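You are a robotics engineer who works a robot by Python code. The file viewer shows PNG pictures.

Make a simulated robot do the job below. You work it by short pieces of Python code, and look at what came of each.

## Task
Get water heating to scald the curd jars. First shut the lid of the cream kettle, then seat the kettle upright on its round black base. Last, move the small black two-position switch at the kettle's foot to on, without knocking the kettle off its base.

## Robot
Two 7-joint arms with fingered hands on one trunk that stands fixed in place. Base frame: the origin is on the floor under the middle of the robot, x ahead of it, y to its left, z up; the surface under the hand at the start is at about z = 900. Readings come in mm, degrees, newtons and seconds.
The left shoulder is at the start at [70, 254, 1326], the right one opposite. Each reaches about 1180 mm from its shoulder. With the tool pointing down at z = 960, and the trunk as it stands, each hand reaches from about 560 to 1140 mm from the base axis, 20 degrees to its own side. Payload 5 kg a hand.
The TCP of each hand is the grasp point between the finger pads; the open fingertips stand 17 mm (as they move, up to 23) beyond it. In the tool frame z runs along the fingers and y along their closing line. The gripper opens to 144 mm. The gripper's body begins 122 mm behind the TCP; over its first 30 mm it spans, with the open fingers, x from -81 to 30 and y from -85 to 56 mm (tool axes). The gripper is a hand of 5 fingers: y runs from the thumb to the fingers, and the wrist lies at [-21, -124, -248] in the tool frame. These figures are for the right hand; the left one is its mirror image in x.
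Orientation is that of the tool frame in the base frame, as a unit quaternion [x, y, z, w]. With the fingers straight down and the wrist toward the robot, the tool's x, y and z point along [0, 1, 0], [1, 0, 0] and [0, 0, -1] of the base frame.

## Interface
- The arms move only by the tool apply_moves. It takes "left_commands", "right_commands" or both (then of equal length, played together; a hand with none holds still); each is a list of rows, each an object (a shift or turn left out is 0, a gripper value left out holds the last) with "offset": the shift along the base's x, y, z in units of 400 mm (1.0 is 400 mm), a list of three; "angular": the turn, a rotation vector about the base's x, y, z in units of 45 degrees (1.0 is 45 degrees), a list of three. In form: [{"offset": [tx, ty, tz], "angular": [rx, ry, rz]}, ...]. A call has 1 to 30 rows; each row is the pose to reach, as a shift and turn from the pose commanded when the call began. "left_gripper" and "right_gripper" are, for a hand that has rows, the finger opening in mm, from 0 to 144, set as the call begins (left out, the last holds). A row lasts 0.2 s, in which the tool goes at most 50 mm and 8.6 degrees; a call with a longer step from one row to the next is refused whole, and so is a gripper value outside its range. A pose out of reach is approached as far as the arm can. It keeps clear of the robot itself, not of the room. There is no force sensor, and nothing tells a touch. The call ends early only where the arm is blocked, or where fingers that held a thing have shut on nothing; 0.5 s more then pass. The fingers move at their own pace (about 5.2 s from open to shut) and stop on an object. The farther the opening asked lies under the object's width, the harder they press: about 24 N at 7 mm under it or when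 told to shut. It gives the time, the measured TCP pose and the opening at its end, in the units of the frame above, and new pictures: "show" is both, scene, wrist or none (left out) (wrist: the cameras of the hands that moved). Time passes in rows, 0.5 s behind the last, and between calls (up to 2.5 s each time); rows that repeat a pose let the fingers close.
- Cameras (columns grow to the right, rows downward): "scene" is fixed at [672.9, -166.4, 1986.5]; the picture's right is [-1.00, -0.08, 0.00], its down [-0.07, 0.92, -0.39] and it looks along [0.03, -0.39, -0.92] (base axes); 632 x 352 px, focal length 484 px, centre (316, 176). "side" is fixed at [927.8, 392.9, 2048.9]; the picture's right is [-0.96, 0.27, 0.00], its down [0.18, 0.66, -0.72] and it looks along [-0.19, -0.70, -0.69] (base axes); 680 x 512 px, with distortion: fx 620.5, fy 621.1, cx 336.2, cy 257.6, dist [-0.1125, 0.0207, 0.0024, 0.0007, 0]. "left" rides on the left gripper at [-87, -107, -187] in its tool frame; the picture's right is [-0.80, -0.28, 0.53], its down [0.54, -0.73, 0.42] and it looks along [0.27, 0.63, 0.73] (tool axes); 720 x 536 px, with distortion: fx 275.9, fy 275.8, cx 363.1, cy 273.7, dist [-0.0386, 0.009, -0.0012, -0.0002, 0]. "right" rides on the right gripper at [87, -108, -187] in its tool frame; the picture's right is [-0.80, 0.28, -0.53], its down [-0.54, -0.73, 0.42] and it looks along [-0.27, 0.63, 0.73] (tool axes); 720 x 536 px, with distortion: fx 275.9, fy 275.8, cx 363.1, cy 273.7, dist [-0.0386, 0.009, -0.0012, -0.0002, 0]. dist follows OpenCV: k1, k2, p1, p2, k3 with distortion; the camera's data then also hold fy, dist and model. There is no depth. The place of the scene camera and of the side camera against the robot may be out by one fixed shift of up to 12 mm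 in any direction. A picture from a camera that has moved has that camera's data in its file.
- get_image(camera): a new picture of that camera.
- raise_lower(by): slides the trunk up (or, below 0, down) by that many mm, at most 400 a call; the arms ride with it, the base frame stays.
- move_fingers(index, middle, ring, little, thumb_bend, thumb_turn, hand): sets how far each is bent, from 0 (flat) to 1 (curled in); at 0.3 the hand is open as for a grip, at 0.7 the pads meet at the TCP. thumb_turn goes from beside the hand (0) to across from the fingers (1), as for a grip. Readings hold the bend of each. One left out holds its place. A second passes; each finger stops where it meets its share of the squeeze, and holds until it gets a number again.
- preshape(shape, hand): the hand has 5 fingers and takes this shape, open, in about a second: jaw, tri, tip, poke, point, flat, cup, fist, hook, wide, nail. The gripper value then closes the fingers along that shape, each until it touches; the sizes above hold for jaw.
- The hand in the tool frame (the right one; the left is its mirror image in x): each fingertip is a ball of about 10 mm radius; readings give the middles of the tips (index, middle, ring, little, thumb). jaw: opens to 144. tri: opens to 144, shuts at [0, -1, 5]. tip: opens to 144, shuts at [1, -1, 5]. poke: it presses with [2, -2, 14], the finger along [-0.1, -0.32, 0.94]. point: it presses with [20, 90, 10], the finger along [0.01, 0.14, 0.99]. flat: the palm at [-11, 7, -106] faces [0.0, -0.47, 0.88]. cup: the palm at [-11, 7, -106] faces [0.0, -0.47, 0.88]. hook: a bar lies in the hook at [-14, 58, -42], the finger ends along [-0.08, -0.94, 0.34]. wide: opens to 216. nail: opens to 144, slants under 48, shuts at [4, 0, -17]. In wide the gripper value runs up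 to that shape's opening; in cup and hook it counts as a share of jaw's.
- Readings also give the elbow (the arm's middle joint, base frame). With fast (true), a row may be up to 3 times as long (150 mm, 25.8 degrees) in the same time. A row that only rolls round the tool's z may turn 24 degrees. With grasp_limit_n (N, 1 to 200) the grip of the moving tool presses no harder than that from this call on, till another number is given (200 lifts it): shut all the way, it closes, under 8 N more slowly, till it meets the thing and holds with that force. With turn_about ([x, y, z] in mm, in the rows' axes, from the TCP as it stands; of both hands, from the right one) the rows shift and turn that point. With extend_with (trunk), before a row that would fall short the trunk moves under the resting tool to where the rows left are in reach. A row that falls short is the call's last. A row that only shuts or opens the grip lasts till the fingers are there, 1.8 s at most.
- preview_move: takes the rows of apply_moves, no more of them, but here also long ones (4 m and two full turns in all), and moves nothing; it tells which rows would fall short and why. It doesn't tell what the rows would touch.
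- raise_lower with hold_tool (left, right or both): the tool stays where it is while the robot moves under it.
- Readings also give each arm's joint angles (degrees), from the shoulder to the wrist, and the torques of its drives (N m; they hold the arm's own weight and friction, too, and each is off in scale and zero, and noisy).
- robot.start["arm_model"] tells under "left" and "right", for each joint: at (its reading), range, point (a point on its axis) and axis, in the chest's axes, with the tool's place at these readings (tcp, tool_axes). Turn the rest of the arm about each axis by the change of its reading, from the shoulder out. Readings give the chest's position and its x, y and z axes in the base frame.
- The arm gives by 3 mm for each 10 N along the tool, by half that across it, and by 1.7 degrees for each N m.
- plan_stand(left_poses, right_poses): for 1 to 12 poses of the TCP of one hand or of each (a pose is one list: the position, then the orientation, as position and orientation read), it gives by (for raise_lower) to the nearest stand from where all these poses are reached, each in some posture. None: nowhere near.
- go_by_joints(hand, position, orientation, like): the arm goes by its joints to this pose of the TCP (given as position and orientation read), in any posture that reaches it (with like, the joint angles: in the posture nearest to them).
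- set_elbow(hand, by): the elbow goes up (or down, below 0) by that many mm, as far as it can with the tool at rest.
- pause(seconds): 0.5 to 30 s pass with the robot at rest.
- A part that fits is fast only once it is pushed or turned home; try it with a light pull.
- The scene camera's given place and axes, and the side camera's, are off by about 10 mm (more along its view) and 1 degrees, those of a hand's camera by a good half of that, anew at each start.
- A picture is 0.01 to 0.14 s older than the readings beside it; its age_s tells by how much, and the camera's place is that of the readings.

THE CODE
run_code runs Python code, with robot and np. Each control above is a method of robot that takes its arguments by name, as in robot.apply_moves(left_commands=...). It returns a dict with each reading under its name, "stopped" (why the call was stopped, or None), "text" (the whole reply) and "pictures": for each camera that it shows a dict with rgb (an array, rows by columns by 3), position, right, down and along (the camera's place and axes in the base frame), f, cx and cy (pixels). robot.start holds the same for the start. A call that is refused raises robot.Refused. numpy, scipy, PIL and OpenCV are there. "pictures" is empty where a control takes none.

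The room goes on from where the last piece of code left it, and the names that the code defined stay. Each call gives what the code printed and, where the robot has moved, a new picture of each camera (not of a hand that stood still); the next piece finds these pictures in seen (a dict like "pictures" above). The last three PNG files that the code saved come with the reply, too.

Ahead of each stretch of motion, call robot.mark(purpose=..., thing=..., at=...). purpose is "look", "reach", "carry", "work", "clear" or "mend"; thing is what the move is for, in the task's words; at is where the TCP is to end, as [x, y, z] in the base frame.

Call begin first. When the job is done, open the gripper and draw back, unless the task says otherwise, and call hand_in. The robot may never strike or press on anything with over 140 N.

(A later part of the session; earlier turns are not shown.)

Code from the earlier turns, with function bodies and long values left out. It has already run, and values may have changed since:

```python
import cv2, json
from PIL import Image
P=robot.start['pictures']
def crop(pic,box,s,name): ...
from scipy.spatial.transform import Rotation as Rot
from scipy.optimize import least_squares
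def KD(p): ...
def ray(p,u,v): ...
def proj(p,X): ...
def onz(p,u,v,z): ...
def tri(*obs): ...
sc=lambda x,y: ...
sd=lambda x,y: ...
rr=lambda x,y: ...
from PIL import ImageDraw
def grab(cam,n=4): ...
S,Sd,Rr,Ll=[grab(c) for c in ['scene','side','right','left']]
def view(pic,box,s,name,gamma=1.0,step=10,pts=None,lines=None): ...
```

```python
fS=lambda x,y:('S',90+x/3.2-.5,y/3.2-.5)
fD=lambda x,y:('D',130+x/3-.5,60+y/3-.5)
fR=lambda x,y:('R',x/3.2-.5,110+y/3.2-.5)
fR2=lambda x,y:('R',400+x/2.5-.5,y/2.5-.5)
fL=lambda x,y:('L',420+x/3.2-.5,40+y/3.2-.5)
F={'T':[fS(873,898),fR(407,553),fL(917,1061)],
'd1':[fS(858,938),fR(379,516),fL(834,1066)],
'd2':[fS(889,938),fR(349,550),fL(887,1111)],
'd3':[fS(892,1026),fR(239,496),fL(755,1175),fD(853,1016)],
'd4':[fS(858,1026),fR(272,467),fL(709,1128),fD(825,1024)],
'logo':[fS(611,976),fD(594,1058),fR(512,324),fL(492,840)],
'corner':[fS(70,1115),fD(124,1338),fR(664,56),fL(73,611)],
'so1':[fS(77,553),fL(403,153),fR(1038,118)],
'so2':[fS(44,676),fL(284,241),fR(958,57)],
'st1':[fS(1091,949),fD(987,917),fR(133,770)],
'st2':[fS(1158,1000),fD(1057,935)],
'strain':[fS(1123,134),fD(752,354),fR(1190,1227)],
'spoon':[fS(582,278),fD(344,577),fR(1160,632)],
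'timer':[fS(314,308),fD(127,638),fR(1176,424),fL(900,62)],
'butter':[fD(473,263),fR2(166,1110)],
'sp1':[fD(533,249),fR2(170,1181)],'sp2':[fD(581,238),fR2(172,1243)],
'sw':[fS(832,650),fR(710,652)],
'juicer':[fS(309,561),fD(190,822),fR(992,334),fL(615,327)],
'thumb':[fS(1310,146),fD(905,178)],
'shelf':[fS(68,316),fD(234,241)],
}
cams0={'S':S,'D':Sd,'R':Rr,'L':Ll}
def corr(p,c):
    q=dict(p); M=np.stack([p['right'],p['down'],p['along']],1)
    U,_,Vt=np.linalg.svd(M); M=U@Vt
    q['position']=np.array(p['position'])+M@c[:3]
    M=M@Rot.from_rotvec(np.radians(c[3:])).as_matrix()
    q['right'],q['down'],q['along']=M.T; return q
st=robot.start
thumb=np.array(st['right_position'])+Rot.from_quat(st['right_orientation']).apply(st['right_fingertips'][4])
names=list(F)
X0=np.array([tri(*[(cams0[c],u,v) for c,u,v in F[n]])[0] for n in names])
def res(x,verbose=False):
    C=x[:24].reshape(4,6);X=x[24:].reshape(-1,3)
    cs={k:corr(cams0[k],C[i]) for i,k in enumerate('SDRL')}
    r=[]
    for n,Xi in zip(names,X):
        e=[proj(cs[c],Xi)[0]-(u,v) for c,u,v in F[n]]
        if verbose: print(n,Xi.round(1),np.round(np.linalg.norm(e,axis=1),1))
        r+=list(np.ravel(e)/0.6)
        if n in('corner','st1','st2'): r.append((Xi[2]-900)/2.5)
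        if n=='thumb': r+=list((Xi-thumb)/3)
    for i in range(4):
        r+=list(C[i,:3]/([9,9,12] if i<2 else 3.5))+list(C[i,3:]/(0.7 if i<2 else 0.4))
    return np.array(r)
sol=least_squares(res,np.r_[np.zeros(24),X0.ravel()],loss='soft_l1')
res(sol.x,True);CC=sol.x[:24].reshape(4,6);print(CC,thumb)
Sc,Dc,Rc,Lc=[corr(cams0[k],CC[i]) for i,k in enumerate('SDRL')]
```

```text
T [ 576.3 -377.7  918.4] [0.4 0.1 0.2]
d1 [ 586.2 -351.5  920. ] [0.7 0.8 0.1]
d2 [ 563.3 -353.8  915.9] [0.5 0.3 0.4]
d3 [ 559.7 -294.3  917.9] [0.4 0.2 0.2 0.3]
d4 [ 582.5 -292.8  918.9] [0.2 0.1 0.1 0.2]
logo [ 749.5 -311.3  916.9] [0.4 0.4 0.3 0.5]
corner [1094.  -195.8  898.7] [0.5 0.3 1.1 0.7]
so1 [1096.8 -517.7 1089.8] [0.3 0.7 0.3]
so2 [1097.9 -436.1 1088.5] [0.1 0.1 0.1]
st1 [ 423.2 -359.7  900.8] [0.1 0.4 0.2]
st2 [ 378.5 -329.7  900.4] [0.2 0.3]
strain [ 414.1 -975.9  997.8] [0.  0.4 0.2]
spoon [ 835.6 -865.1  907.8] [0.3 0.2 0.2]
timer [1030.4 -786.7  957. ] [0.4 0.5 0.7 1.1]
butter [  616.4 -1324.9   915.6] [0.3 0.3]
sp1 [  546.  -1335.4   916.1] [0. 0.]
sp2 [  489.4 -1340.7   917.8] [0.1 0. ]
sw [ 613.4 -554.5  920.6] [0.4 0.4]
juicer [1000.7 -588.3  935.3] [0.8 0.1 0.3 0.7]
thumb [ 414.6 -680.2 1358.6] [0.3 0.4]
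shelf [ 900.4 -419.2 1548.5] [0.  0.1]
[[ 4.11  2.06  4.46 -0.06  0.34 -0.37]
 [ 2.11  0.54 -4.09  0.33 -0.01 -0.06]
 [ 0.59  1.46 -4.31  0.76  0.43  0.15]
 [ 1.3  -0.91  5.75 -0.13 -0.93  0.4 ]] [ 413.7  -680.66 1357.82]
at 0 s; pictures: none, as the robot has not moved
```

```python
cs={'S':Sc,'D':Dc,'R':Rc,'L':Lc}
def fitc(obs,x0,fixz=None):
    def r(x):
        z=x[2] if fixz is None else fixz
        return [np.linalg.norm(onz(cs[c] if isinstance(c,str) else c,u,v,z)[:2]-x[:2])-x[3] for c,u,v in obs]
    s=least_squares(r,x0); 
    if fixz is not None: s.x[2]=fixz
    return s.x.round(1),np.round(s.fun,1)
a6=lambda x,y:('S',250+x/6-.5,120+y/6-.5)
d6=lambda x,y:('D',260+x/6-.5,210+y/6-.5)
r8=lambda x,y:('R',180+x/8-.5,180+y/8-.5)
l4=lambda x,y:('L',470+x/4-.5,130+y/4-.5)
s7=lambda x,y:('S',125+x/7-.5,205+y/7-.5)
d7=lambda x,y:('D',160+x/7-.5,355+y/7-.5)
print('rim inner',fitc([a6(162,470),a6(505,470),a6(190,375),a6(470,360),a6(490,530),d6(208,480),d6(528,470),d6(240,410),d6(470,390),d6(260,555),r8(450,180),r8(600,232),r8(660,285),r8(260,450),r8(400,555),r8(500,582),l4(870,270),l4(920,185),l4(990,145)],[715,-500,1085,55]))
print('bottom',fitc([a6(340,830),a6(220,790),a6(460,790),d6(370,977),d6(250,940),d6(480,950),d6(190,870),r8(150,915),r8(250,965),r8(420,975),r8(80,835),l4(680,600),l4(800,690),l4(950,718)],[715,-500,902,75]))
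print('base inner',fitc([s7(155,440),s7(660,400),s7(420,170),s7(390,665),s7(230,250),s7(590,225),s7(210,590),d7(145,420),d7(420,160),d7(620,235),d7(230,230),d7(200,545),d7(380,605),l4(103,345),l4(290,215),l4(400,260),l4(170,250),l4(140,420)],[980,-390,915,80]))
print('base outer top',fitc([s7(110,440),s7(420,130),s7(200,230),s7(620,205),s7(180,620),d7(103,400),d7(430,122),d7(640,210),d7(200,205),l4(80,350),l4(290,195),l4(410,240),l4(150,240),fR(740,144),fR(690,160),fR(820,165),fR(870,210)],[980,-390,915,90]))
print('base bottom',fitc([d7(370,662),d7(250,635),d7(520,628),d7(640,525),l4(230,470),l4(330,448),l4(400,395),s7(701,400),s7(660,550),s7(560,660),fR(665,215),fR(690,270)],[980,-390,900,90],900))
print('bowl',fitc([fS(641,375),fS(938,375),fS(790,247),fS(820,505),fS(680,288),fS(900,290),fS(905,462),fD(436,560),fD(691,555),fD(560,471),fD(640,490),fD(470,505),fD(665,612),fR(853,700),fR(1010,850),fR(985,544),fR(1147,715),fR(890,795),fR(890,585)],[650,-740,1000,100]))
print('spout',tri((Sc,*a6(318,692)[1:]),(Dc,*d6(432,640)[1:]),(Rc,*r8(165,185)[1:]),(Lc,*l4(842,410)[1:])))
print('knob',tri((Sc,*a6(348,138)[1:]),(Rc,*r8(872,362)[1:])))
print('lid corner +x',tri((Dc,*d6(215,185)[1:]),(Rc,*r8(887,108)[1:])))
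view(Sc,(265,130,365,245),9,'a.png',0.5,10)
view(Dc,(275,222,370,330),9,'b.png',0.45,10)
```

```text
rim inner (array([ 710.2, -500.3, 1093.9,   55.8]), array([ 0.8, -0. , -0.5, -0.4,  1.1,  2.1,  0.4,  2.1, -0.2, -1.4,  0.2, -0.7, -2. , -0.1, -0.8, -0.2,  0.6, -0. , -0.7]))
bottom (array([ 710. , -499.3,  904.2,   78.9]), array([-0. , -0.7, -0.9,  0.2, -0.3, -1.8, -0.6,  0.2,  0.4,  0.4, -0.9,  2.4,  2. , -0.2]))
base inner (array([ 974.2, -383. ,  916.4,   79.9]), array([-0.3, -0.7, -0.7, -0.8,  2.1,  0.1, -0.7, -1. ,  0.1,  0.6,  1.2,  0.4, -0.3,  0.7, -0.9, -0.5, -0.7,  1.5]))
base outer top (array([ 976.5, -383.9,  921.9,   89.7]), array([ 0. ,  0.2, -0.2,  1.7,  0.3, -1.5,  0.7,  0.9,  0.3,  2.7, -2.5, -2.9, -1.4, -0.9, -2.9,  2.3,  3.1]))
base bottom (array([ 974.9, -382.2,  900. ,   87.7]), array([ 0.2,  0.1, -0.2, -1.8,  0. , -0.8, -1.6,  2.5,  2.1,  2.8, -1.5, -1.7]))
bowl (array([ 660.5, -733.4, 1006.6,  107.9]), array([-0.3, -0.8,  0.4, -0.8, -0.3,  1. , -0.5, -0.1, -1.9,  2.8, -2. , -2.6,  0.2,  0.7, -0.6,  0.9,  1. ,  2.8,  0.3]))
spout (array([ 710. , -420.2, 1091.3]), [1.7, 1.1, 2.3, 4.5])
knob (array([ 711.2, -573.2, 1174.8]), [1.3, 1.3])
lid corner +x (array([ 750.8, -545.7, 1201.3]), [1.4, 1.4])
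at 0 s; pictures: a.png, b.png
```

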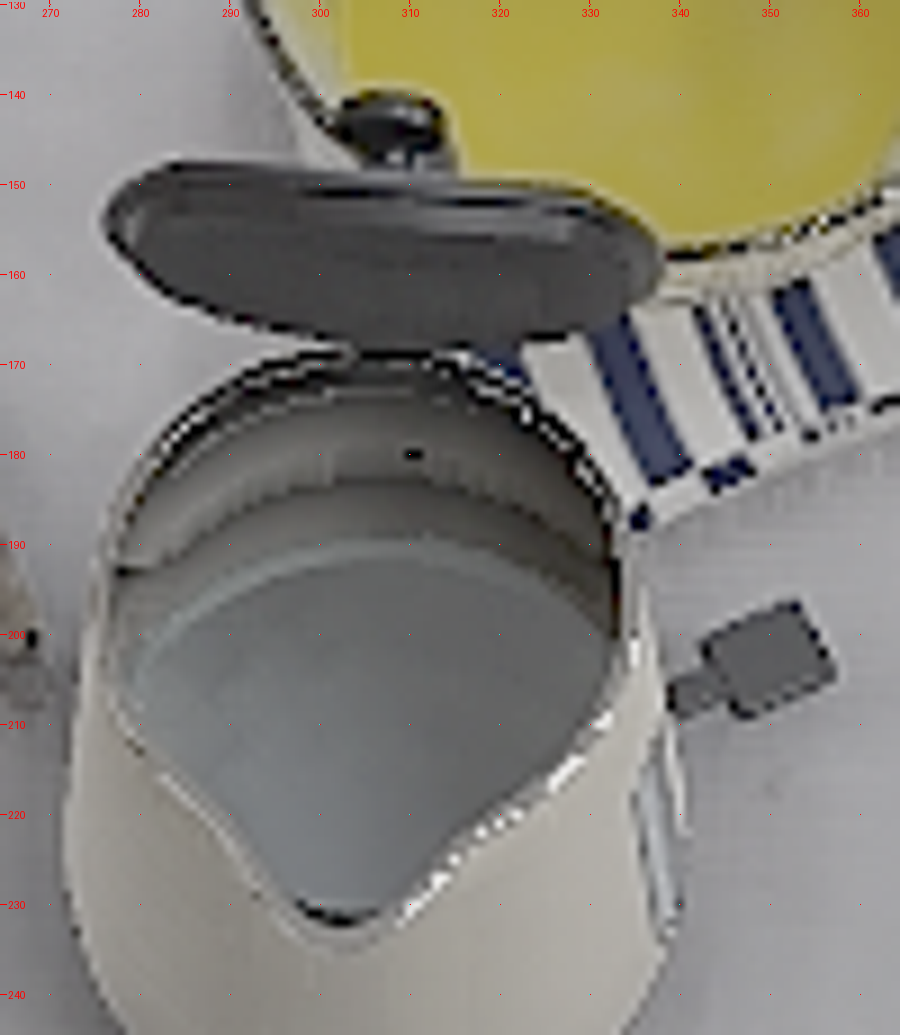

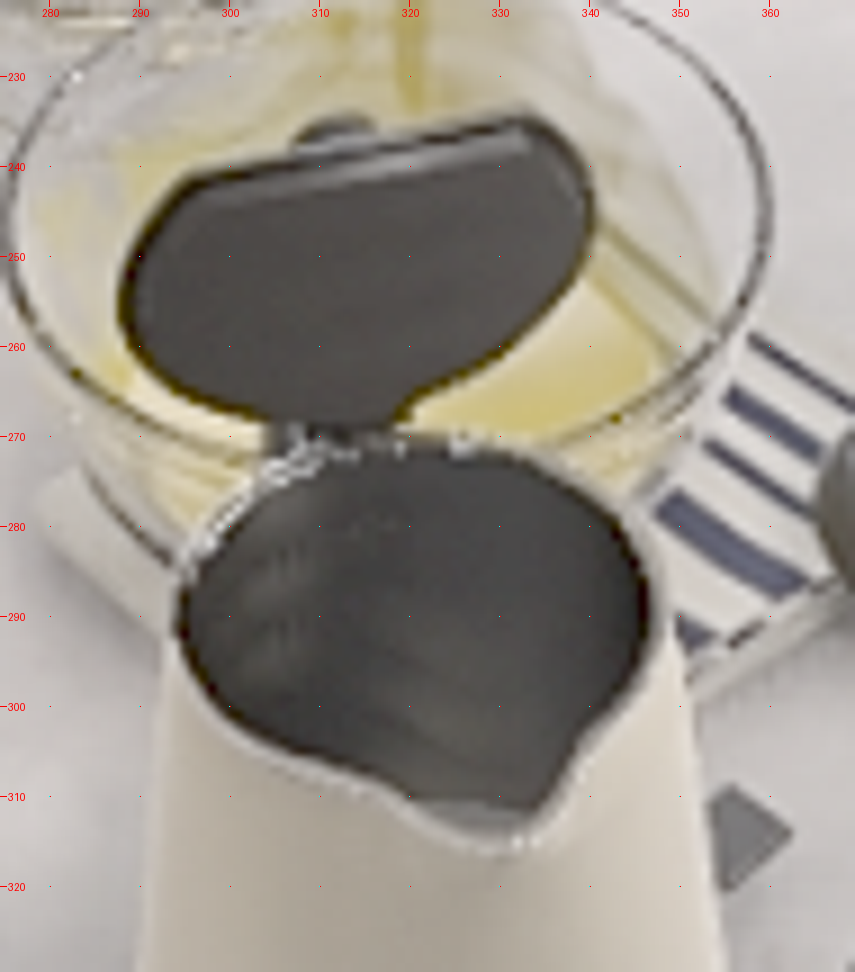

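```python
def onx(p,u,v,x):
    o,d=ray(p,u,v); return (o+d*(x-o[0])/d[0]).round(1)
for n,q in dict(top_at=(695,560),top_mid=(790,610),top_corner=(875,690),vert_mid=(835,790),bot_corner=(760,878),bot_at=(615,828),out=(922,710),inn=(838,715),inn_bot=(755,850),out_bot=(830,855),lidtip=(887,105),knobtop=(885,370),knobfoot=(810,335),lidlow=(660,585)).items():
    print(n,onx(Rc,*r8(*q)[1:],710))
print('lid +x corner',tri((Sc,284,147.5),(Dc,295,240.5),(Rc,290.3,193)))
print('lid -x corner',tri((Sc,329,151),(Dc,332.5,234.2)))
print('sw corners')
print(tri((Sc,353,196),(Dc,355.5,308.6),(Rc,227.3,319.7)))
print(tri((Sc,357.5,205),(Dc,362.7,314),(Rc,215,319.5)))
print(tri((Sc,342,201),(Rc,228,307)))
print(tri((Sc,347,209.7),(Rc,215.7,307)))
print(tri((Sc,338.5,207),(Rc,222.5,299.5)))
for h in ('left','right'):
    print(st[h+'_fingertips'])
print(robot.start['text'])
```

```text
top_at [ 710.  -560.7 1075.9]
top_mid [ 710.  -586.1 1079.8]
top_corner [ 710.  -614.3 1070.3]
vert_mid [ 710.  -621.8 1019.3]
bot_corner [ 710.  -620.2  955.9]
bot_at [ 710.  -578.1  936.5]
out [ 710.  -626.6 1074.1]
inn [ 710.  -610.6 1051.4]
inn_bot [ 710.  -614.3  968.5]
out_bot [ 710.  -631.8  988.3]
lidtip [ 710.  -550.  1239.4]
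knobtop [ 710.  -575.4 1175.1]
knobfoot [ 710.  -558.4 1170.7]
lidlow [ 710.  -556.3 1058.2]
lid +x corner (array([ 751.4, -546.3, 1201.1]), [1.1, 1.2, 2.1])
lid -x corner (array([ 671. , -549.6, 1197.3]), [0.5, 0.5])
sw corners
(array([ 607. , -572.2,  922.1]), [0.4, 1.2, 0.8])
(array([ 595.1, -551.3,  921.3]), [0.6, 1.1, 0.8])
(array([ 631.7, -557.4,  921.5]), [0.0, 0.0])
(array([ 618.7, -537. ,  921.1]), [0.2, 0.2])
(array([ 638.7, -539.6,  927. ]), [0.6, 0.6])
[[-8.7, 81.0, 5.3], [15.9, 82.0, 6.6], [39.3, 83.5, 0.0], [61.0, 79.3, -25.9], [0.3, -82.7, 2.0]]
[[9.0, 81.1, 4.5], [-16.0, 82.0, 5.2], [-39.7, 83.1, -0.4], [-60.9, 80.3, -25.1], [0.5, -82.8, 3.3]]
clock: 0.0
left_position: [680.8, -81.8, 1349.3]
left_orientation: [0.707, 0.707, 0.0, -0.002]
left_gripper_width: 143.6
left_shape: jaw
left_bend: [0.3, 0.3, 0.3, 0.3, 0.3, 0.97]
left_fingertips: [[-8.7, 81.0, 5.3], [15.9, 82.0, 6.6], [39.3, 83.5, 0.0], [61.0, 79.3, -25.9], [0.3, -82.7, 2.0]]
left_joint angles: [93.8, 11.0, -58.6, 99.8, 58.3, -115.6, 72.2]
left_joint torques: [43.78, 3.88, 23.23, 0.42, -3.38, 0.82, 0.05]
left_elbow: [532.8, 313.2, 1376.6]
right_position: [496.5, -681.4, 1361.0]
right_orientation: [0.708, 0.706, 0.0, -0.001]
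right_gripper_width: 143.6
right_shape: jaw
right_bend: [0.3, 0.3, 0.3, 0.3, 0.3, 0.97]
right_fingertips: [[9.0, 81.1, 4.5], [-16.0, 82.0, 5.2], [-39.7, 83.1, -0.4], [-60.9, 80.3, -25.1], [0.5, -82.8, 3.3]]
right_joint angles: [47.7, 115.1, -27.2, 104.8, 111.1, -69.9, 2.7]
right_joint torques: [9.73, 26.15, 20.42, -7.29, -0.23, 2.35, 0.06]
right_elbow: [-45.9, -684.3, 1473.8]
trunk travel left (down, up): [-423.0, 517.0]
chest position: [5.5, -4.0, 1325.9]
chest axes: [[1.0, -0.0002, -0.0042], [0.0002, 1.0, 0.0031], [0.0042, -0.0031, 1.0]]
at 0 s; pictures: none, as the robot has not moved
```

```python
def cone(p,u,v,wall=3):
    o,d=ray(p,u,v); best=None
    for z in np.arange(1080,890,-.5):
        X=o+d*(z-o[2])/d[2]; r=np.hypot(X[0]-710,X[1]+500)
        if r>79-(z-905)*20/189-wall: return X.round(1)
print('water',cone(Sc,308,189.5),cone(Sc,308,191.5),cone(Rc,234,238),cone(Rc,234,241))
def totool(X,s=st,h='right'): return Rot.from_quat(s[h+'_orientation']).inv().apply(np.array(X)-s[h+'_position']).round(1)
def T(*o): return tri(*[(cs[c],u,v) for c,u,v in o])
for n,o in dict(thIP=[fS(1320,125),fD(903,152),fR(1045,1000)],thMCP=[fS(1330,65),fD(897,101),fR(1182,875)],iDIP=[fS(1003,127),fD(706,197)],iPIP=[fS(1040,86),fD(723,155)],mDIP=[fS(966,82),fD(669,184)],mPIP=[fS(983,25),fD(673,132)]).items():
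    X,e=T(*o); print(n,totool(X),e)
view(Dc,(335,0,495,145),7,'a.png',0.7,10)
view(Dc,(335,180,600,425),4,'b.png',0.7,20)
```

```text
water [ 712.5 -572.3  939.5] [ 712.8 -574.3  921.5] [ 778.  -475.8  944. ] [ 780.1 -477.6  929.5]
thIP [ 11.6 -76.6 -24.4] [1.0, 3.1, 4.0]
thMCP [ 17.8 -63.5 -70.6] [1.5, 1.4, 2.7]
iDIP [ 19.5  74.  -17.5] [0.4, 0.4]
iPIP [ 20.   62.6 -48.8] [0.8, 0.8]
mDIP [ -8.8  92.  -14.2] [0.4, 0.4]
mPIP [ -6.9  90.4 -56. ] [0.5, 0.5]
at 0 s; pictures: a.png, b.png
```

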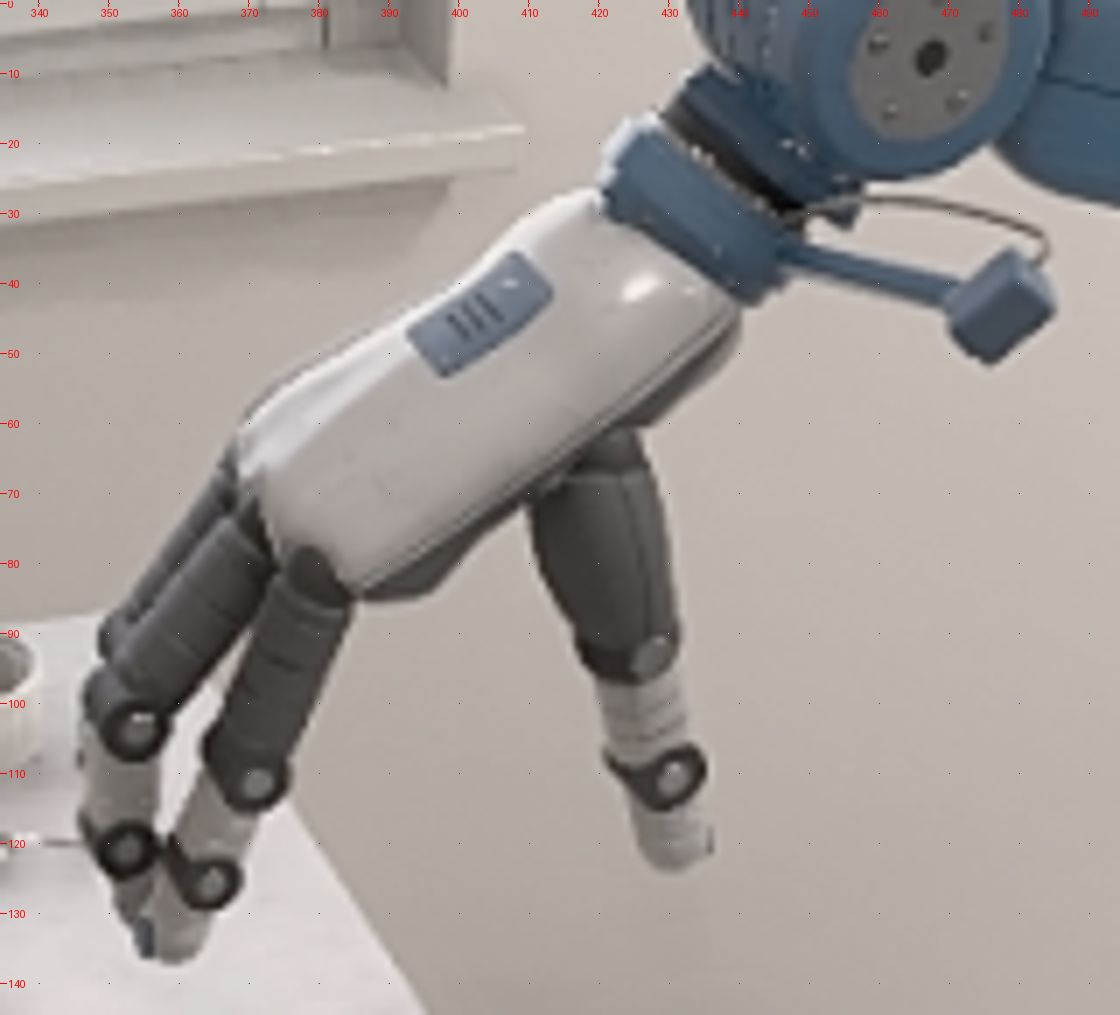

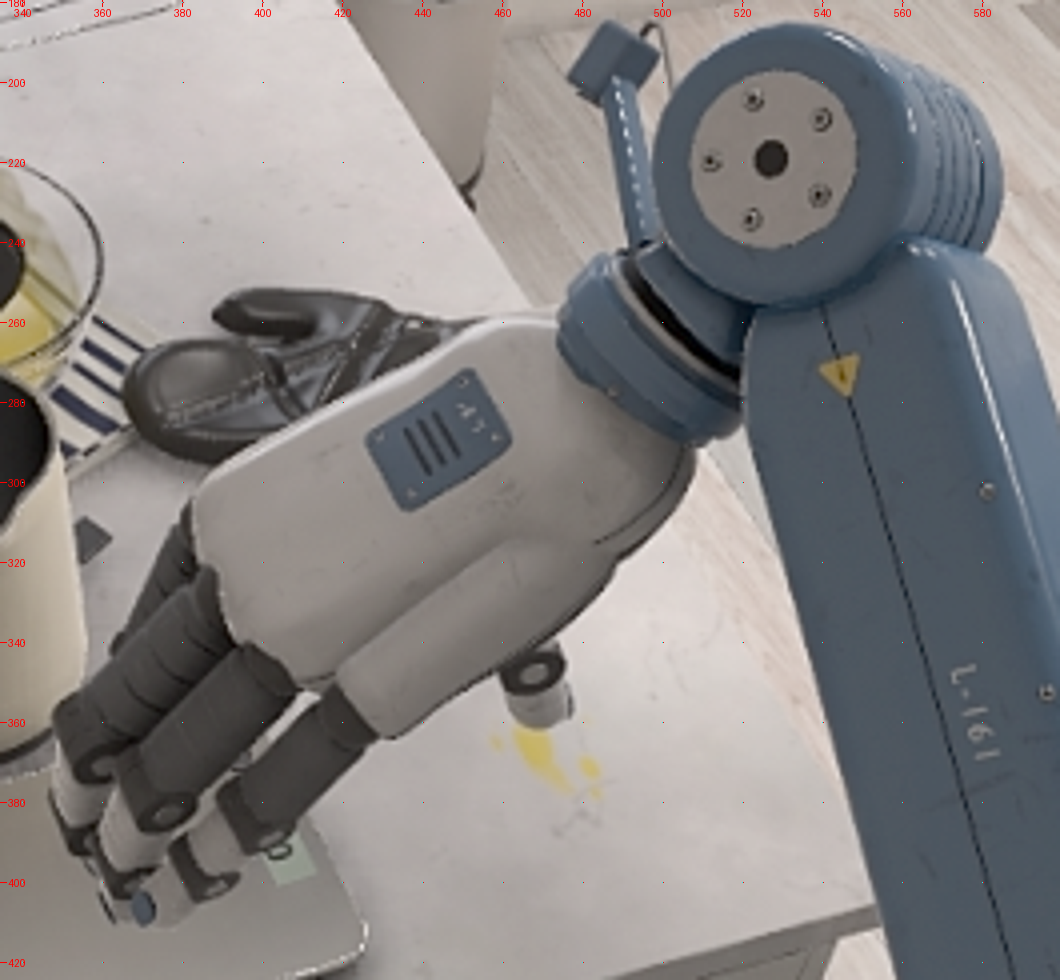

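```python
R0=Rot.from_matrix(np.array([[0,1,0],[1,0,0],[0,0,-1.]]).T)
cmd={'p':np.array(st['right_position'],float),'R':Rot.from_quat(st['right_orientation'])}
def rows_of(poses):
    return [{'offset':[float(a) for a in (np.array(p)-cmd['p'])/400],'angular':[float(a) for a in (R*cmd['R'].inv()).as_rotvec(degrees=True)/45]} for p,R in poses]
LOG=[]
def go(poses,**kw):
    r=robot.apply_moves(right_commands=rows_of(poses),**kw)
    cmd['p']=np.array(poses[-1][0],float);cmd['R']=poses[-1][1]
    LOG.append(r); rep(r); return r
def rep(r):
    print('t',r['clock'],'stopped',r['stopped'],'pos',r['right_position'],'err',np.array(r['right_position'])-cmd['p'],'rot err',(Rot.from_quat(r['right_orientation'])*cmd['R'].inv()).as_rotvec(degrees=True))
    print(' w',r['right_gripper_width'],'tips',r['right_fingertips']); print(' q',r['right_joint angles'],'tau',r['right_joint torques'],'elbow',r['right_elbow'],'chest',r['chest position'])
def bez(ctrl,n,R1=None):
    from math import comb
    C=np.array([cmd['p']]+[np.array(c,float) for c in ctrl]);k=len(C)-1
    t=np.linspace(0,1,400);B=sum(comb(k,i)*(t**i*(1-t)**(k-i))[:,None]*C[i] for i in range(k+1))
    return along(B,n,R1)
def along(B,n,R1=None):
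    B=np.array(B,float);L=np.r_[0,np.cumsum(np.linalg.norm(np.diff(B,axis=0),axis=1))]
    rv=((R1 if R1 is not None else cmd['R'])*cmd['R'].inv()).as_rotvec()
    out=[]
    for i in range(1,n+1):
        s=(1-np.cos(np.pi*i/n))/2
        out.append((np.array([np.interp(s*L[-1],L,B[:,j]) for j in range(3)]),Rot.from_rotvec(rv*s)*cmd['R']))
    return out
W=[(629,-615,1185),(629,-497,1136),(710,-492,1145),(710,-492,1075),(715,-485,1125),(975,-375,1125),(975,-375,1090),(975,-375,1170),(788,-458,1170),(788,-458,935)]
print(robot.preview_move(right_commands=rows_of([(w,R0) for w in W]))['text'])
```

```text
every row is in reach
right fingertips at the last pose, as now bent (base frame): [[867.0, -447.0, 931.0], [868.0, -472.0, 930.0], [869.0, -495.0, 936.0], [866.0, -517.0, 962.0], [703.0, -457.0, 932.0]]
at 0 s; pictures: scene, side
```

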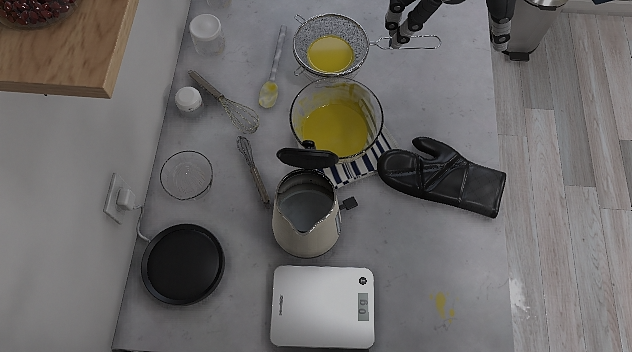

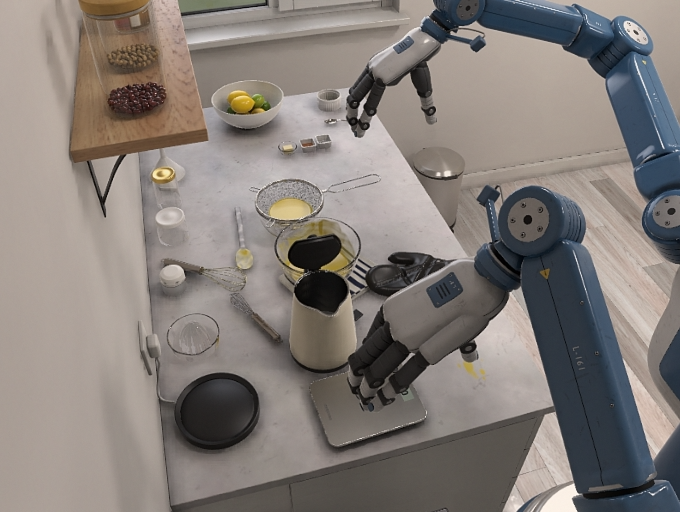

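```python
tgt=[630,-618,1184]
robot.mark(purpose='reach',thing='lid of the cream kettle',at=tgt)
r=go(bez([(610,-680,1215),tgt],9,R0))
```

```text
t 2.8 stopped None pos [627.2, -615.5, 1185.1] err [-2.8  2.5  1.1] rot err [0.16 0.   0.  ]
 w 143.7 tips [[9.0, 81.1, 4.5], [-16.0, 82.0, 5.2], [-39.7, 83.1, -0.4], [-60.9, 80.3, -25.1], [0.5, -82.8, 3.3]]
 q [33.9, 95.9, -23.8, 108.8, 86.8, -62.5, 18.5] tau [20.55, 31.65, 22.19, -2.14, -0.81, 2.29, 0.1] elbow [79.1, -719.2, 1371.2] chest [6.3, -4.1, 1325.7]
at 3 s; pictures: scene, right, side
```

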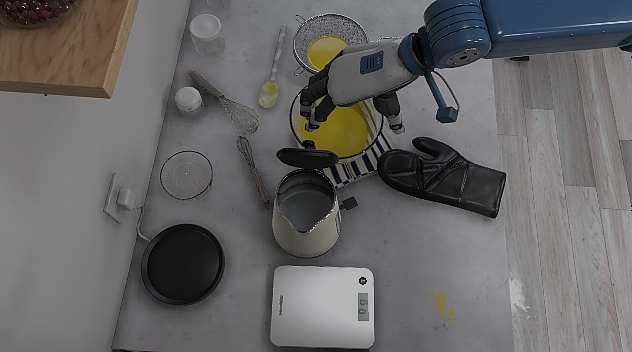

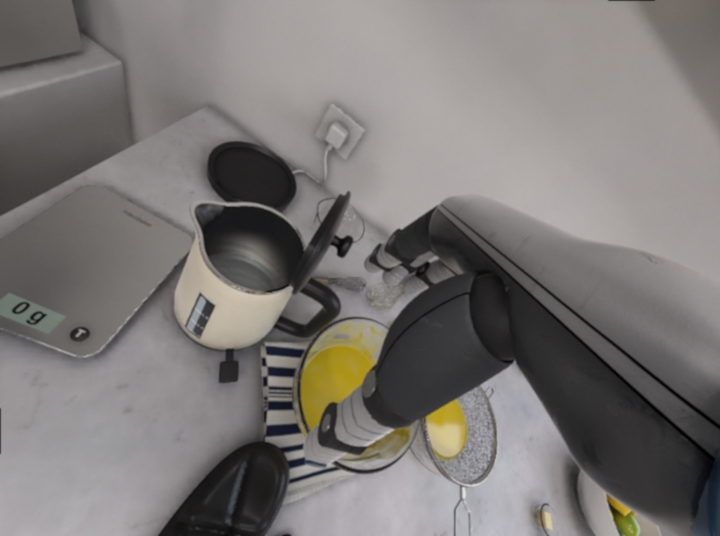

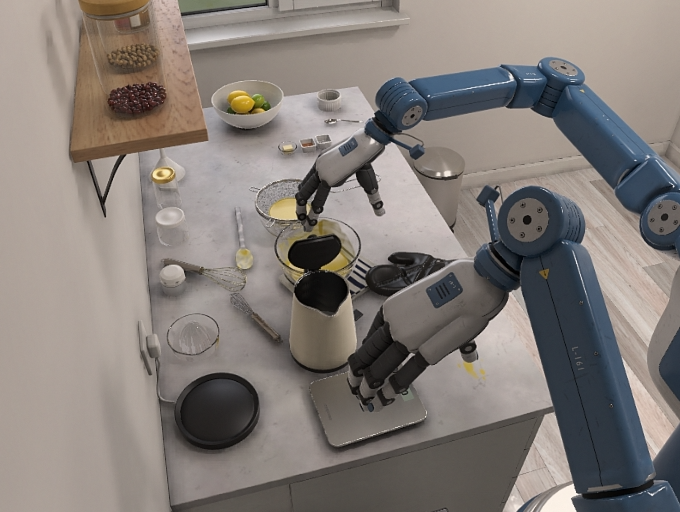

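```python
def state():
    return robot.get_image(camera='scene')
def tips(s): return np.array(s['right_position'])+Rot.from_quat(s['right_orientation']).apply(s['right_fingertips'])
s1=state(); print(s1.keys())
if 'right_position' not in s1: s1=r
rep(s1)
S1,D1,R1=grab('scene'),grab('side'),grab('right')
tp=tips(s1);print(tp)
def circ(c,r): 
    t=np.linspace(0,2*np.pi,73); return np.stack([c[0]+r*np.cos(t),c[1]+r*np.sin(t),0*t+c[2]],1)
view(corr(S1,CC[0]),(270,80,420,180),7,'a.png',0.6,10,pts=tp)
view(corr(D1,CC[1]),(275,170,400,280),8,'b.png',0.6,10,pts=tp)
view(corr(R1,CC[2]),(0,90,420,480),3.2,'c.png',0.7,20,pts=np.r_[tp,sol.x[24:].reshape(-1,3)[:9],[[711.2,-573.2,1174.8],[613.4,-554.5,921.5]]])
```

```text
dict_keys(['stopped', 'text', 'taken', 'pictures'])
t 2.8 stopped None pos [627.2, -615.5, 1185.1] err [-2.8  2.5  1.1] rot err [0.16 0.   0.  ]
 w 143.7 tips [[9.0, 81.1, 4.5], [-16.0, 82.0, 5.2], [-39.7, 83.1, -0.4], [-60.9, 80.3, -25.1], [0.5, -82.8, 3.3]]
 q [33.9, 95.9, -23.8, 108.8, 86.8, -62.5, 18.5] tau [20.55, 31.65, 22.19, -2.14, -0.81, 2.29, 0.1] elbow [79.1, -719.2, 1371.2] chest [6.3, -4.1, 1325.7]
[[ 708.3  -606.49 1180.63]
 [ 709.2  -631.49 1179.85]
 [ 710.3  -655.2  1185.39]
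 [ 707.5  -676.47 1210.03]
 [ 544.4  -614.99 1181.8 ]]
at 3 s; pictures: a.png, b.png, c.png
```

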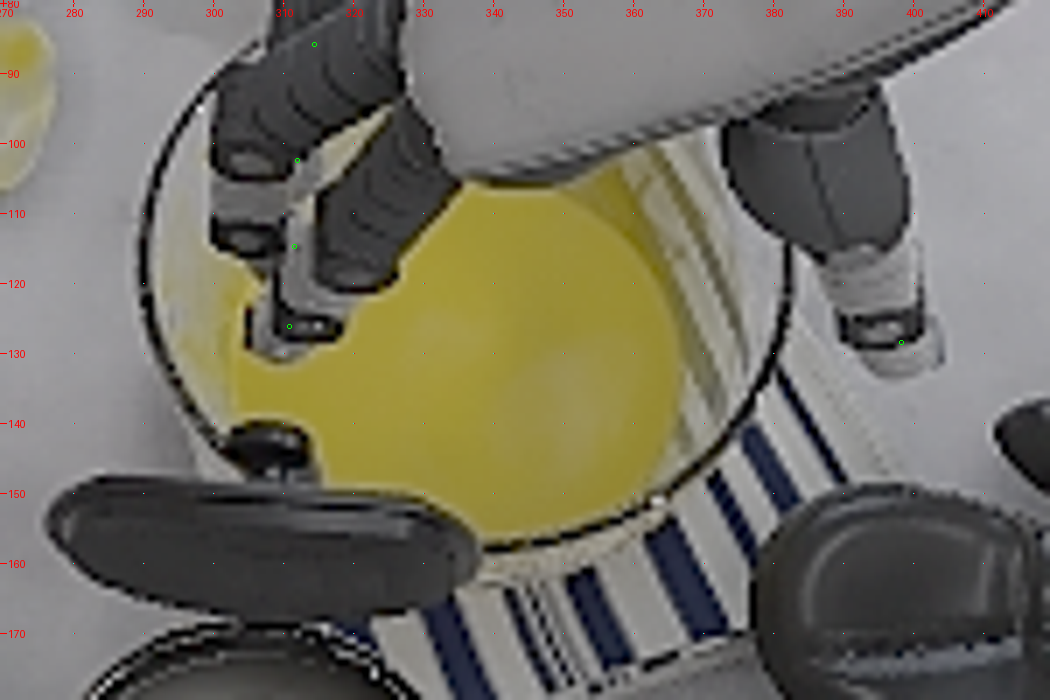

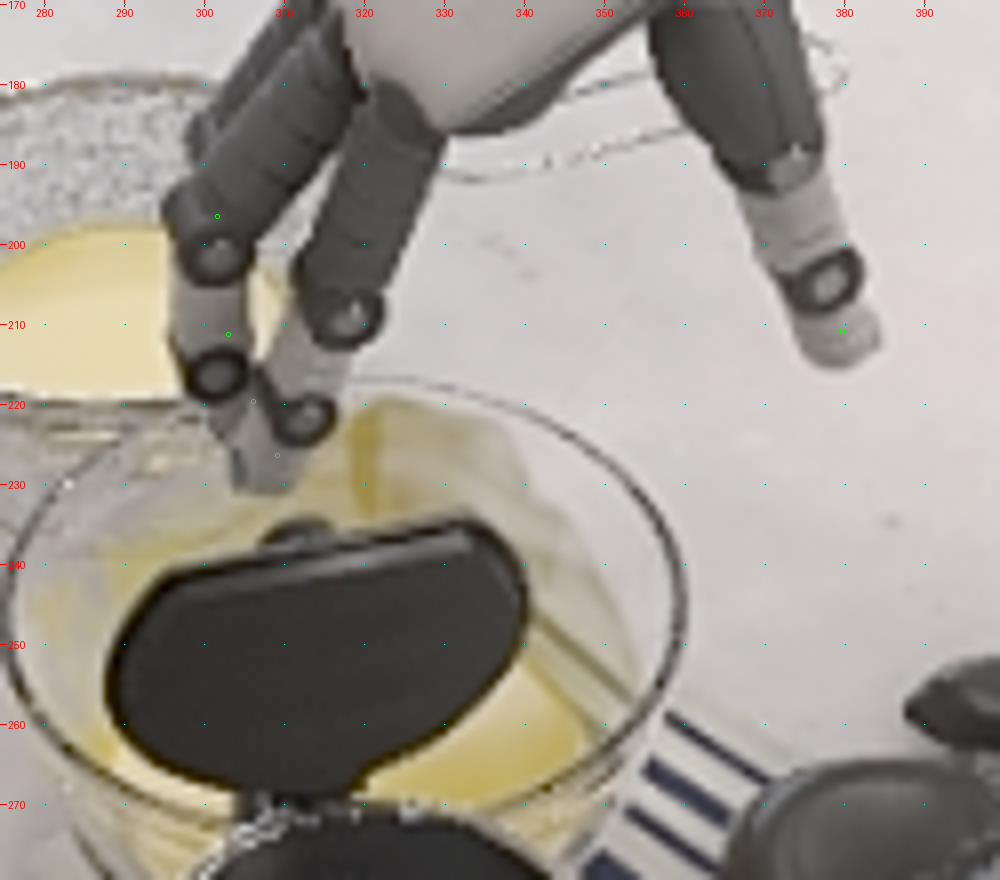

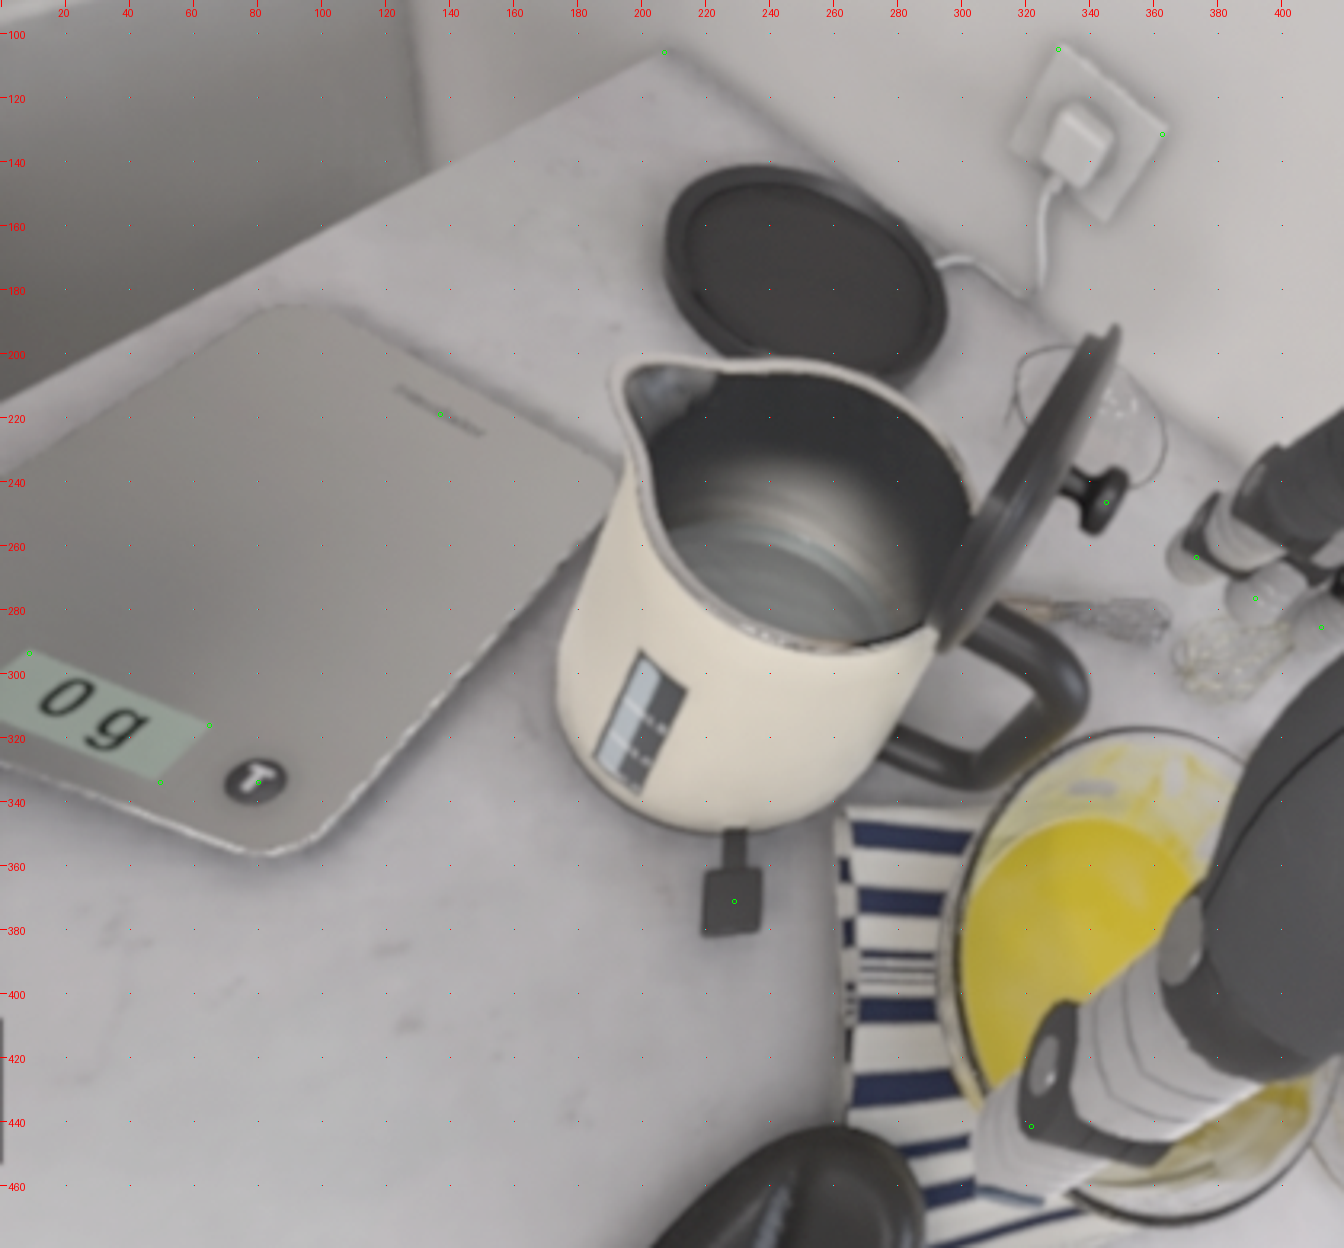

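```python
fR1=lambda x,y:('R1',x/3.2-.5,90+y/3.2-.5)
cams0['R1']=R1
for n,o in dict(T=fR1(256,781),d1=fR1(214,725),d2=fR1(164,782),d4=fR1(29,647),logo=fR1(439,410),corner=fR1(668,45),so1=fR1(1169,128),so2=fR1(1061,42),sw=fR1(732,902),juicer=fR1(1090,415)).items(): F[n].append(o)
F['knob']=[a6(348,136),r8(875,364),fR1(1107,502)]
F['lidc']=[('S',284,147.5),('D',295,240.5),('R',290.3,193)]
F['g1']=[r8(192,600),fR1(641,648)];F['g2']=[r8(266,665),fR1(689,690)];F['g3']=[r8(105,818),fR1(592,757)]
F['sw1']=[('S',353,196),('D',355.5,308.6),('R',227.3,319.7),fR1(761,933)]
F['sw2']=[('S',357.5,205),('D',362.7,314),('R',215,319.5),fR1(700,937)]
F['sw3']=[('S',342,201),('R',228,307),fR1(762,867)]
F['sw4']=[('S',347,209.7),('R',215.7,307),fR1(704,871)]
F['sw0']=[('R',222.5,299.3),fR1(736,828)]
F['idx1']=[('S',309.8,125.8),('D',308.4,226.5)]
F['th1']=[('S',398.2,127.8),('D',379,210.3)]
KN={'thumb':(thumb,3),'idx1':(tp[0],1.5),'th1':(tp[4],1.5)}
def BA():
    global CC,XX,names
    names=list(F)
    X0=np.array([tri(*[(corr(cams0[c],CC['SDRL'.index(c[0])]),u,v) for c,u,v in F[n]])[0] for n in names])
    def res(x,verbose=False):
        C=x[:24].reshape(4,6);X=x[24:].reshape(-1,3)
        cs={k:corr(cams0[k],C['SDRL'.index(k[0])]) for k in cams0}
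        pr={k:proj(cs[k],X) for k in cs}
        r=[]
        for j,(n,Xi) in enumerate(zip(names,X)):
            e=[pr[c][j]-(u,v) for c,u,v in F[n]]
            if verbose: print(n,Xi.round(1),np.round(np.linalg.norm(e,axis=1),1))
            r+=list(np.ravel(e)/0.6)
            if n in('corner','st1','st2'): r.append((Xi[2]-900)/2.5)
            if n in KN: r+=list((Xi-KN[n][0])/KN[n][1])
        for i in range(4):
            r+=list(C[i,:3]/([9,9,12] if i<2 else 3.5))+list(C[i,3:]/(0.7 if i<2 else 0.5))
        return np.array(r)
    s=least_squares(res,np.r_[CC.ravel(),X0.ravel()],loss='soft_l1')
    res(s.x,True);CC=s.x[:24].reshape(4,6);XX=dict(zip(names,s.x[24:].reshape(-1,3)));print(CC)
    for k in cams0: cs[k]=corr(cams0[k],CC['SDRL'.index(k[0])])
BA()
O_rim=[a6(162,470),a6(505,470),a6(190,375),a6(470,360),a6(490,530),d6(208,480),d6(528,470),d6(240,410),d6(470,390),d6(260,555),r8(450,180),r8(600,232),r8(660,285),r8(260,450),r8(400,555),r8(500,582),l4(870,270),l4(920,185),l4(990,145),fR1(820,374),fR1(910,412),fR1(962,480),fR1(690,570),fR1(780,628),fR1(850,642)]
O_bot=[a6(340,830),a6(220,790),a6(460,790),d6(370,977),d6(250,940),d6(480,950),d6(190,870),r8(150,915),r8(250,965),r8(420,975),r8(80,835),l4(680,600),l4(800,690),l4(950,718),fR1(620,800),fR1(700,833),fR1(790,827)]
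O_bin=[s7(155,440),s7(660,400),s7(420,170),s7(390,665),s7(230,250),s7(590,225),s7(210,590),d7(145,420),d7(420,160),d7(620,235),d7(230,230),d7(200,545),d7(380,605),l4(103,345),l4(290,215),l4(400,260),l4(170,250),l4(140,420),fR1(770,180),fR1(686,240),fR1(870,210),fR1(930,290)]
print(fitc(O_rim,[710,-500,1090,55]));print(fitc(O_bot,[710,-500,900,78]));print(fitc(O_bin,[975,-383,915,80]))
view(cs['R1'],(260,180,400,345),7,'a.png',0.5,10)
for n,q in dict(knobtop=(1113,505),knobfoot=(1065,480),knobhi=(1125,468),knoblo=(1092,535)).items(): print(n,onx(cs['R1'],*fR1(*q)[1:],XX['knob'][0]))
```

```text
T [ 577.4 -377.9  917.6] [0.3 0.2 0.2 0.3]
d1 [ 587.9 -352.5  917.3] [1.1 0.7 0.3 0.4]
d2 [ 564.8 -354.6  913.4] [0.6 0.7 0.3 0.4]
d3 [ 561.2 -294.4  917.1] [0.5 0.1 0.2 0.1]
d4 [ 584.3 -292.8  919. ] [0.4 0.3 0.1 0.3 0.5]
logo [ 750.7 -311.5  918.7] [0.6 0.5 0.5 0.6 0.3]
corner [1094.5 -197.4  902.8] [0.3 0.3 1.7 0.6 1.6]
so1 [1094.5 -518.5 1094.1] [0.5 0.6 0.4 1.4]
so2 [1095.4 -436.7 1093.4] [0.1 0.1 0.9 0.4]
st1 [ 424.8 -359.7  899.4] [0.2 0.3 0.2]
st2 [ 380.8 -328.8  900. ] [0.1 0.2]
strain [ 414.8 -971.1 1000.4] [0.2 0.9 0.7]
spoon [ 834.3 -863.5  910.6] [0.2 0.1 0.1]
timer [1028.5 -786.2  960.1] [0.5 0.5 1.  1.1]
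butter [  614.8 -1314.1   921.7] [0.4 0.3]
sp1 [  545.3 -1323.3   922.7] [0. 0.]
sp2 [  489.3 -1327.4   924.9] [0.1 0.1]
sw [ 613.9 -554.5  920.3] [0.4 0.2 0.2]
juicer [ 999.5 -587.6  939.3] [0.6 0.2 0.4 0.9 0.5]
thumb [ 413.3 -678.  1357.3] [0.3 0.5]
shelf [ 897.4 -419.7 1548. ] [0.1 0.1]
knob [ 710.6 -574.4 1174.2] [0.4 0.4 0.1]
lidc [ 750.3 -546.8 1200.9] [0.3 0.3 0.8]
g1 [ 648.4 -474.9 1042. ] [0.2 0.1]
g2 [ 643.1 -496.6 1043.4] [0.2 0.1]
g3 [ 638.  -470.2  933.2] [0.1 0.1]
sw1 [ 607.3 -572.4  921.6] [0.3 0.3 0.2 0.2]
sw2 [ 595.4 -550.9  921. ] [0.3 0.5 0.2 0.3]
sw3 [ 632.6 -557.7  921.3] [0.2 0.1 0.1]
sw4 [ 619.7 -536.9  921.2] [0.1 0.2 0.2]
sw0 [ 644.4 -538.3  915.5] [0.1 0. ]
idx1 [ 708.8 -606.4 1180.6] [0.2 0.1]
th1 [ 544.3 -615.1 1181.9] [0.2 0.3]
[[ 8.23  3.49  6.83  0.02  0.12 -0.09]
 [ 3.38  0.49 -0.49  0.32 -0.03  0.31]
 [ 0.98  3.87 -2.21  0.96  0.39  0.28]
 [ 1.95 -2.02  4.61  0.1  -1.06  0.59]]
(array([ 709.9, -500. , 1094.5,   55.7]), array([ 0.6, -0. , -0.6, -0.5,  1.1,  1.8,  0.5,  1.7, -0.5, -1.6, -0.5, -0.6, -1.6, -0.8, -0.6,  0.4,  0.3,  0.5,  0.3,  0.4,  0.6, -1.4,  0.4,
       -0.5,  0.4]))
(array([ 710.7, -499.5,  904.4,   78.4]), array([ 0.2, -0.6, -0.5,  0.1, -0.7, -1.5, -0.9,  0.5,  0.7,  0.8, -0.7,  2.6,  2. , -0.1, -1.5, -1. ,  0.9]))
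(array([ 974.6, -382.9,  923.3,   79.1]), array([-1.6,  1.2, -0.4, -0.7,  1.3,  1.3, -1.8, -1.5, -1.6,  0.3, -0.4,  1.1,  1.7, -0.2, -2.4, -0.3, -2.7,  2.2, -0.7, -3.1,  5.7,  2.4]))
knobtop [ 710.6 -576.6 1174.5]
knobfoot [ 710.6 -559.9 1171.4]
knobhi [ 710.6 -571.3 1190.6]
knoblo [ 710.6 -578.5 1157.1]
at 3 s; pictures: a.png
```

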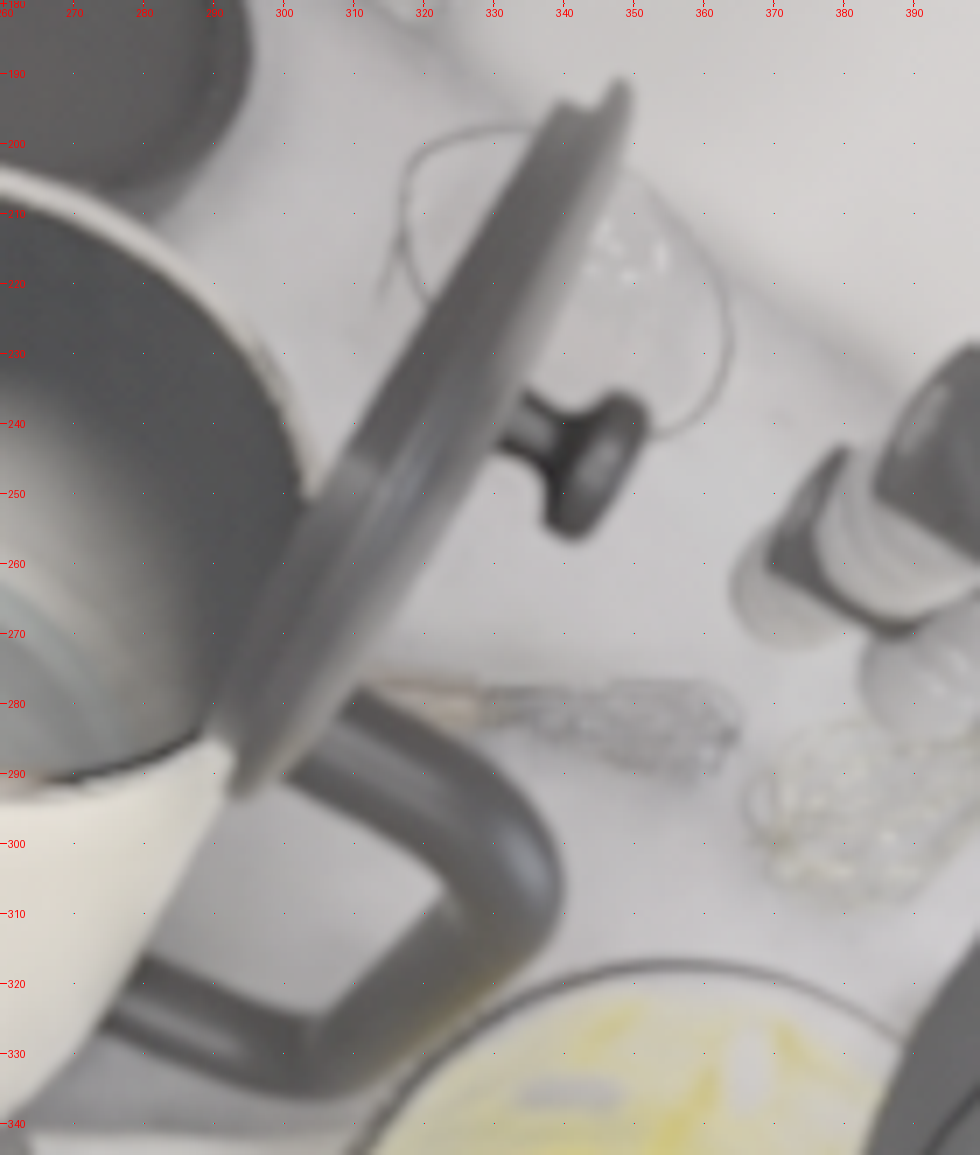

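```python
cmd['p']=np.array(r['right_position'],float)
IDX=np.array([81.1,9.0,-4.5])
def ball(th):
    t=np.radians(th); return np.array([710.3,-562+74.2*np.cos(t)-36.5*np.sin(t),1097+74.2*np.sin(t)+36.5*np.cos(t)])
path=[cmd['p']]+[ball(a)-IDX for a in np.linspace(88,2,44)]
print(path[1],path[-1])
robot.mark(purpose='work',thing='lid of the cream kettle',at=[float(a) for a in path[-1]])
r=go(along(path,13))
```

```text
[ 629.2  -604.89 1176.93] [ 629.2  -498.12 1140.57]
t 5.9 stopped None pos [630.2, -499.3, 1141.0] err [ 1.   -1.18  0.43] rot err [ 0.16  0.   -0.16]
 w 143.7 tips [[7.6, 81.9, 4.5], [-16.0, 82.0, 5.2], [-39.7, 83.1, -0.4], [-60.9, 80.3, -25.1], [0.5, -82.8, 3.3]]
 q [33.6, 84.8, -21.7, 120.6, 71.8, -71.3, 34.6] tau [21.87, 28.87, 22.11, -1.56, -1.45, 1.92, 0.05] elbow [129.7, -720.2, 1298.2] chest [6.5, -3.8, 1325.7]
at 6 s; pictures: scene, right, side
```

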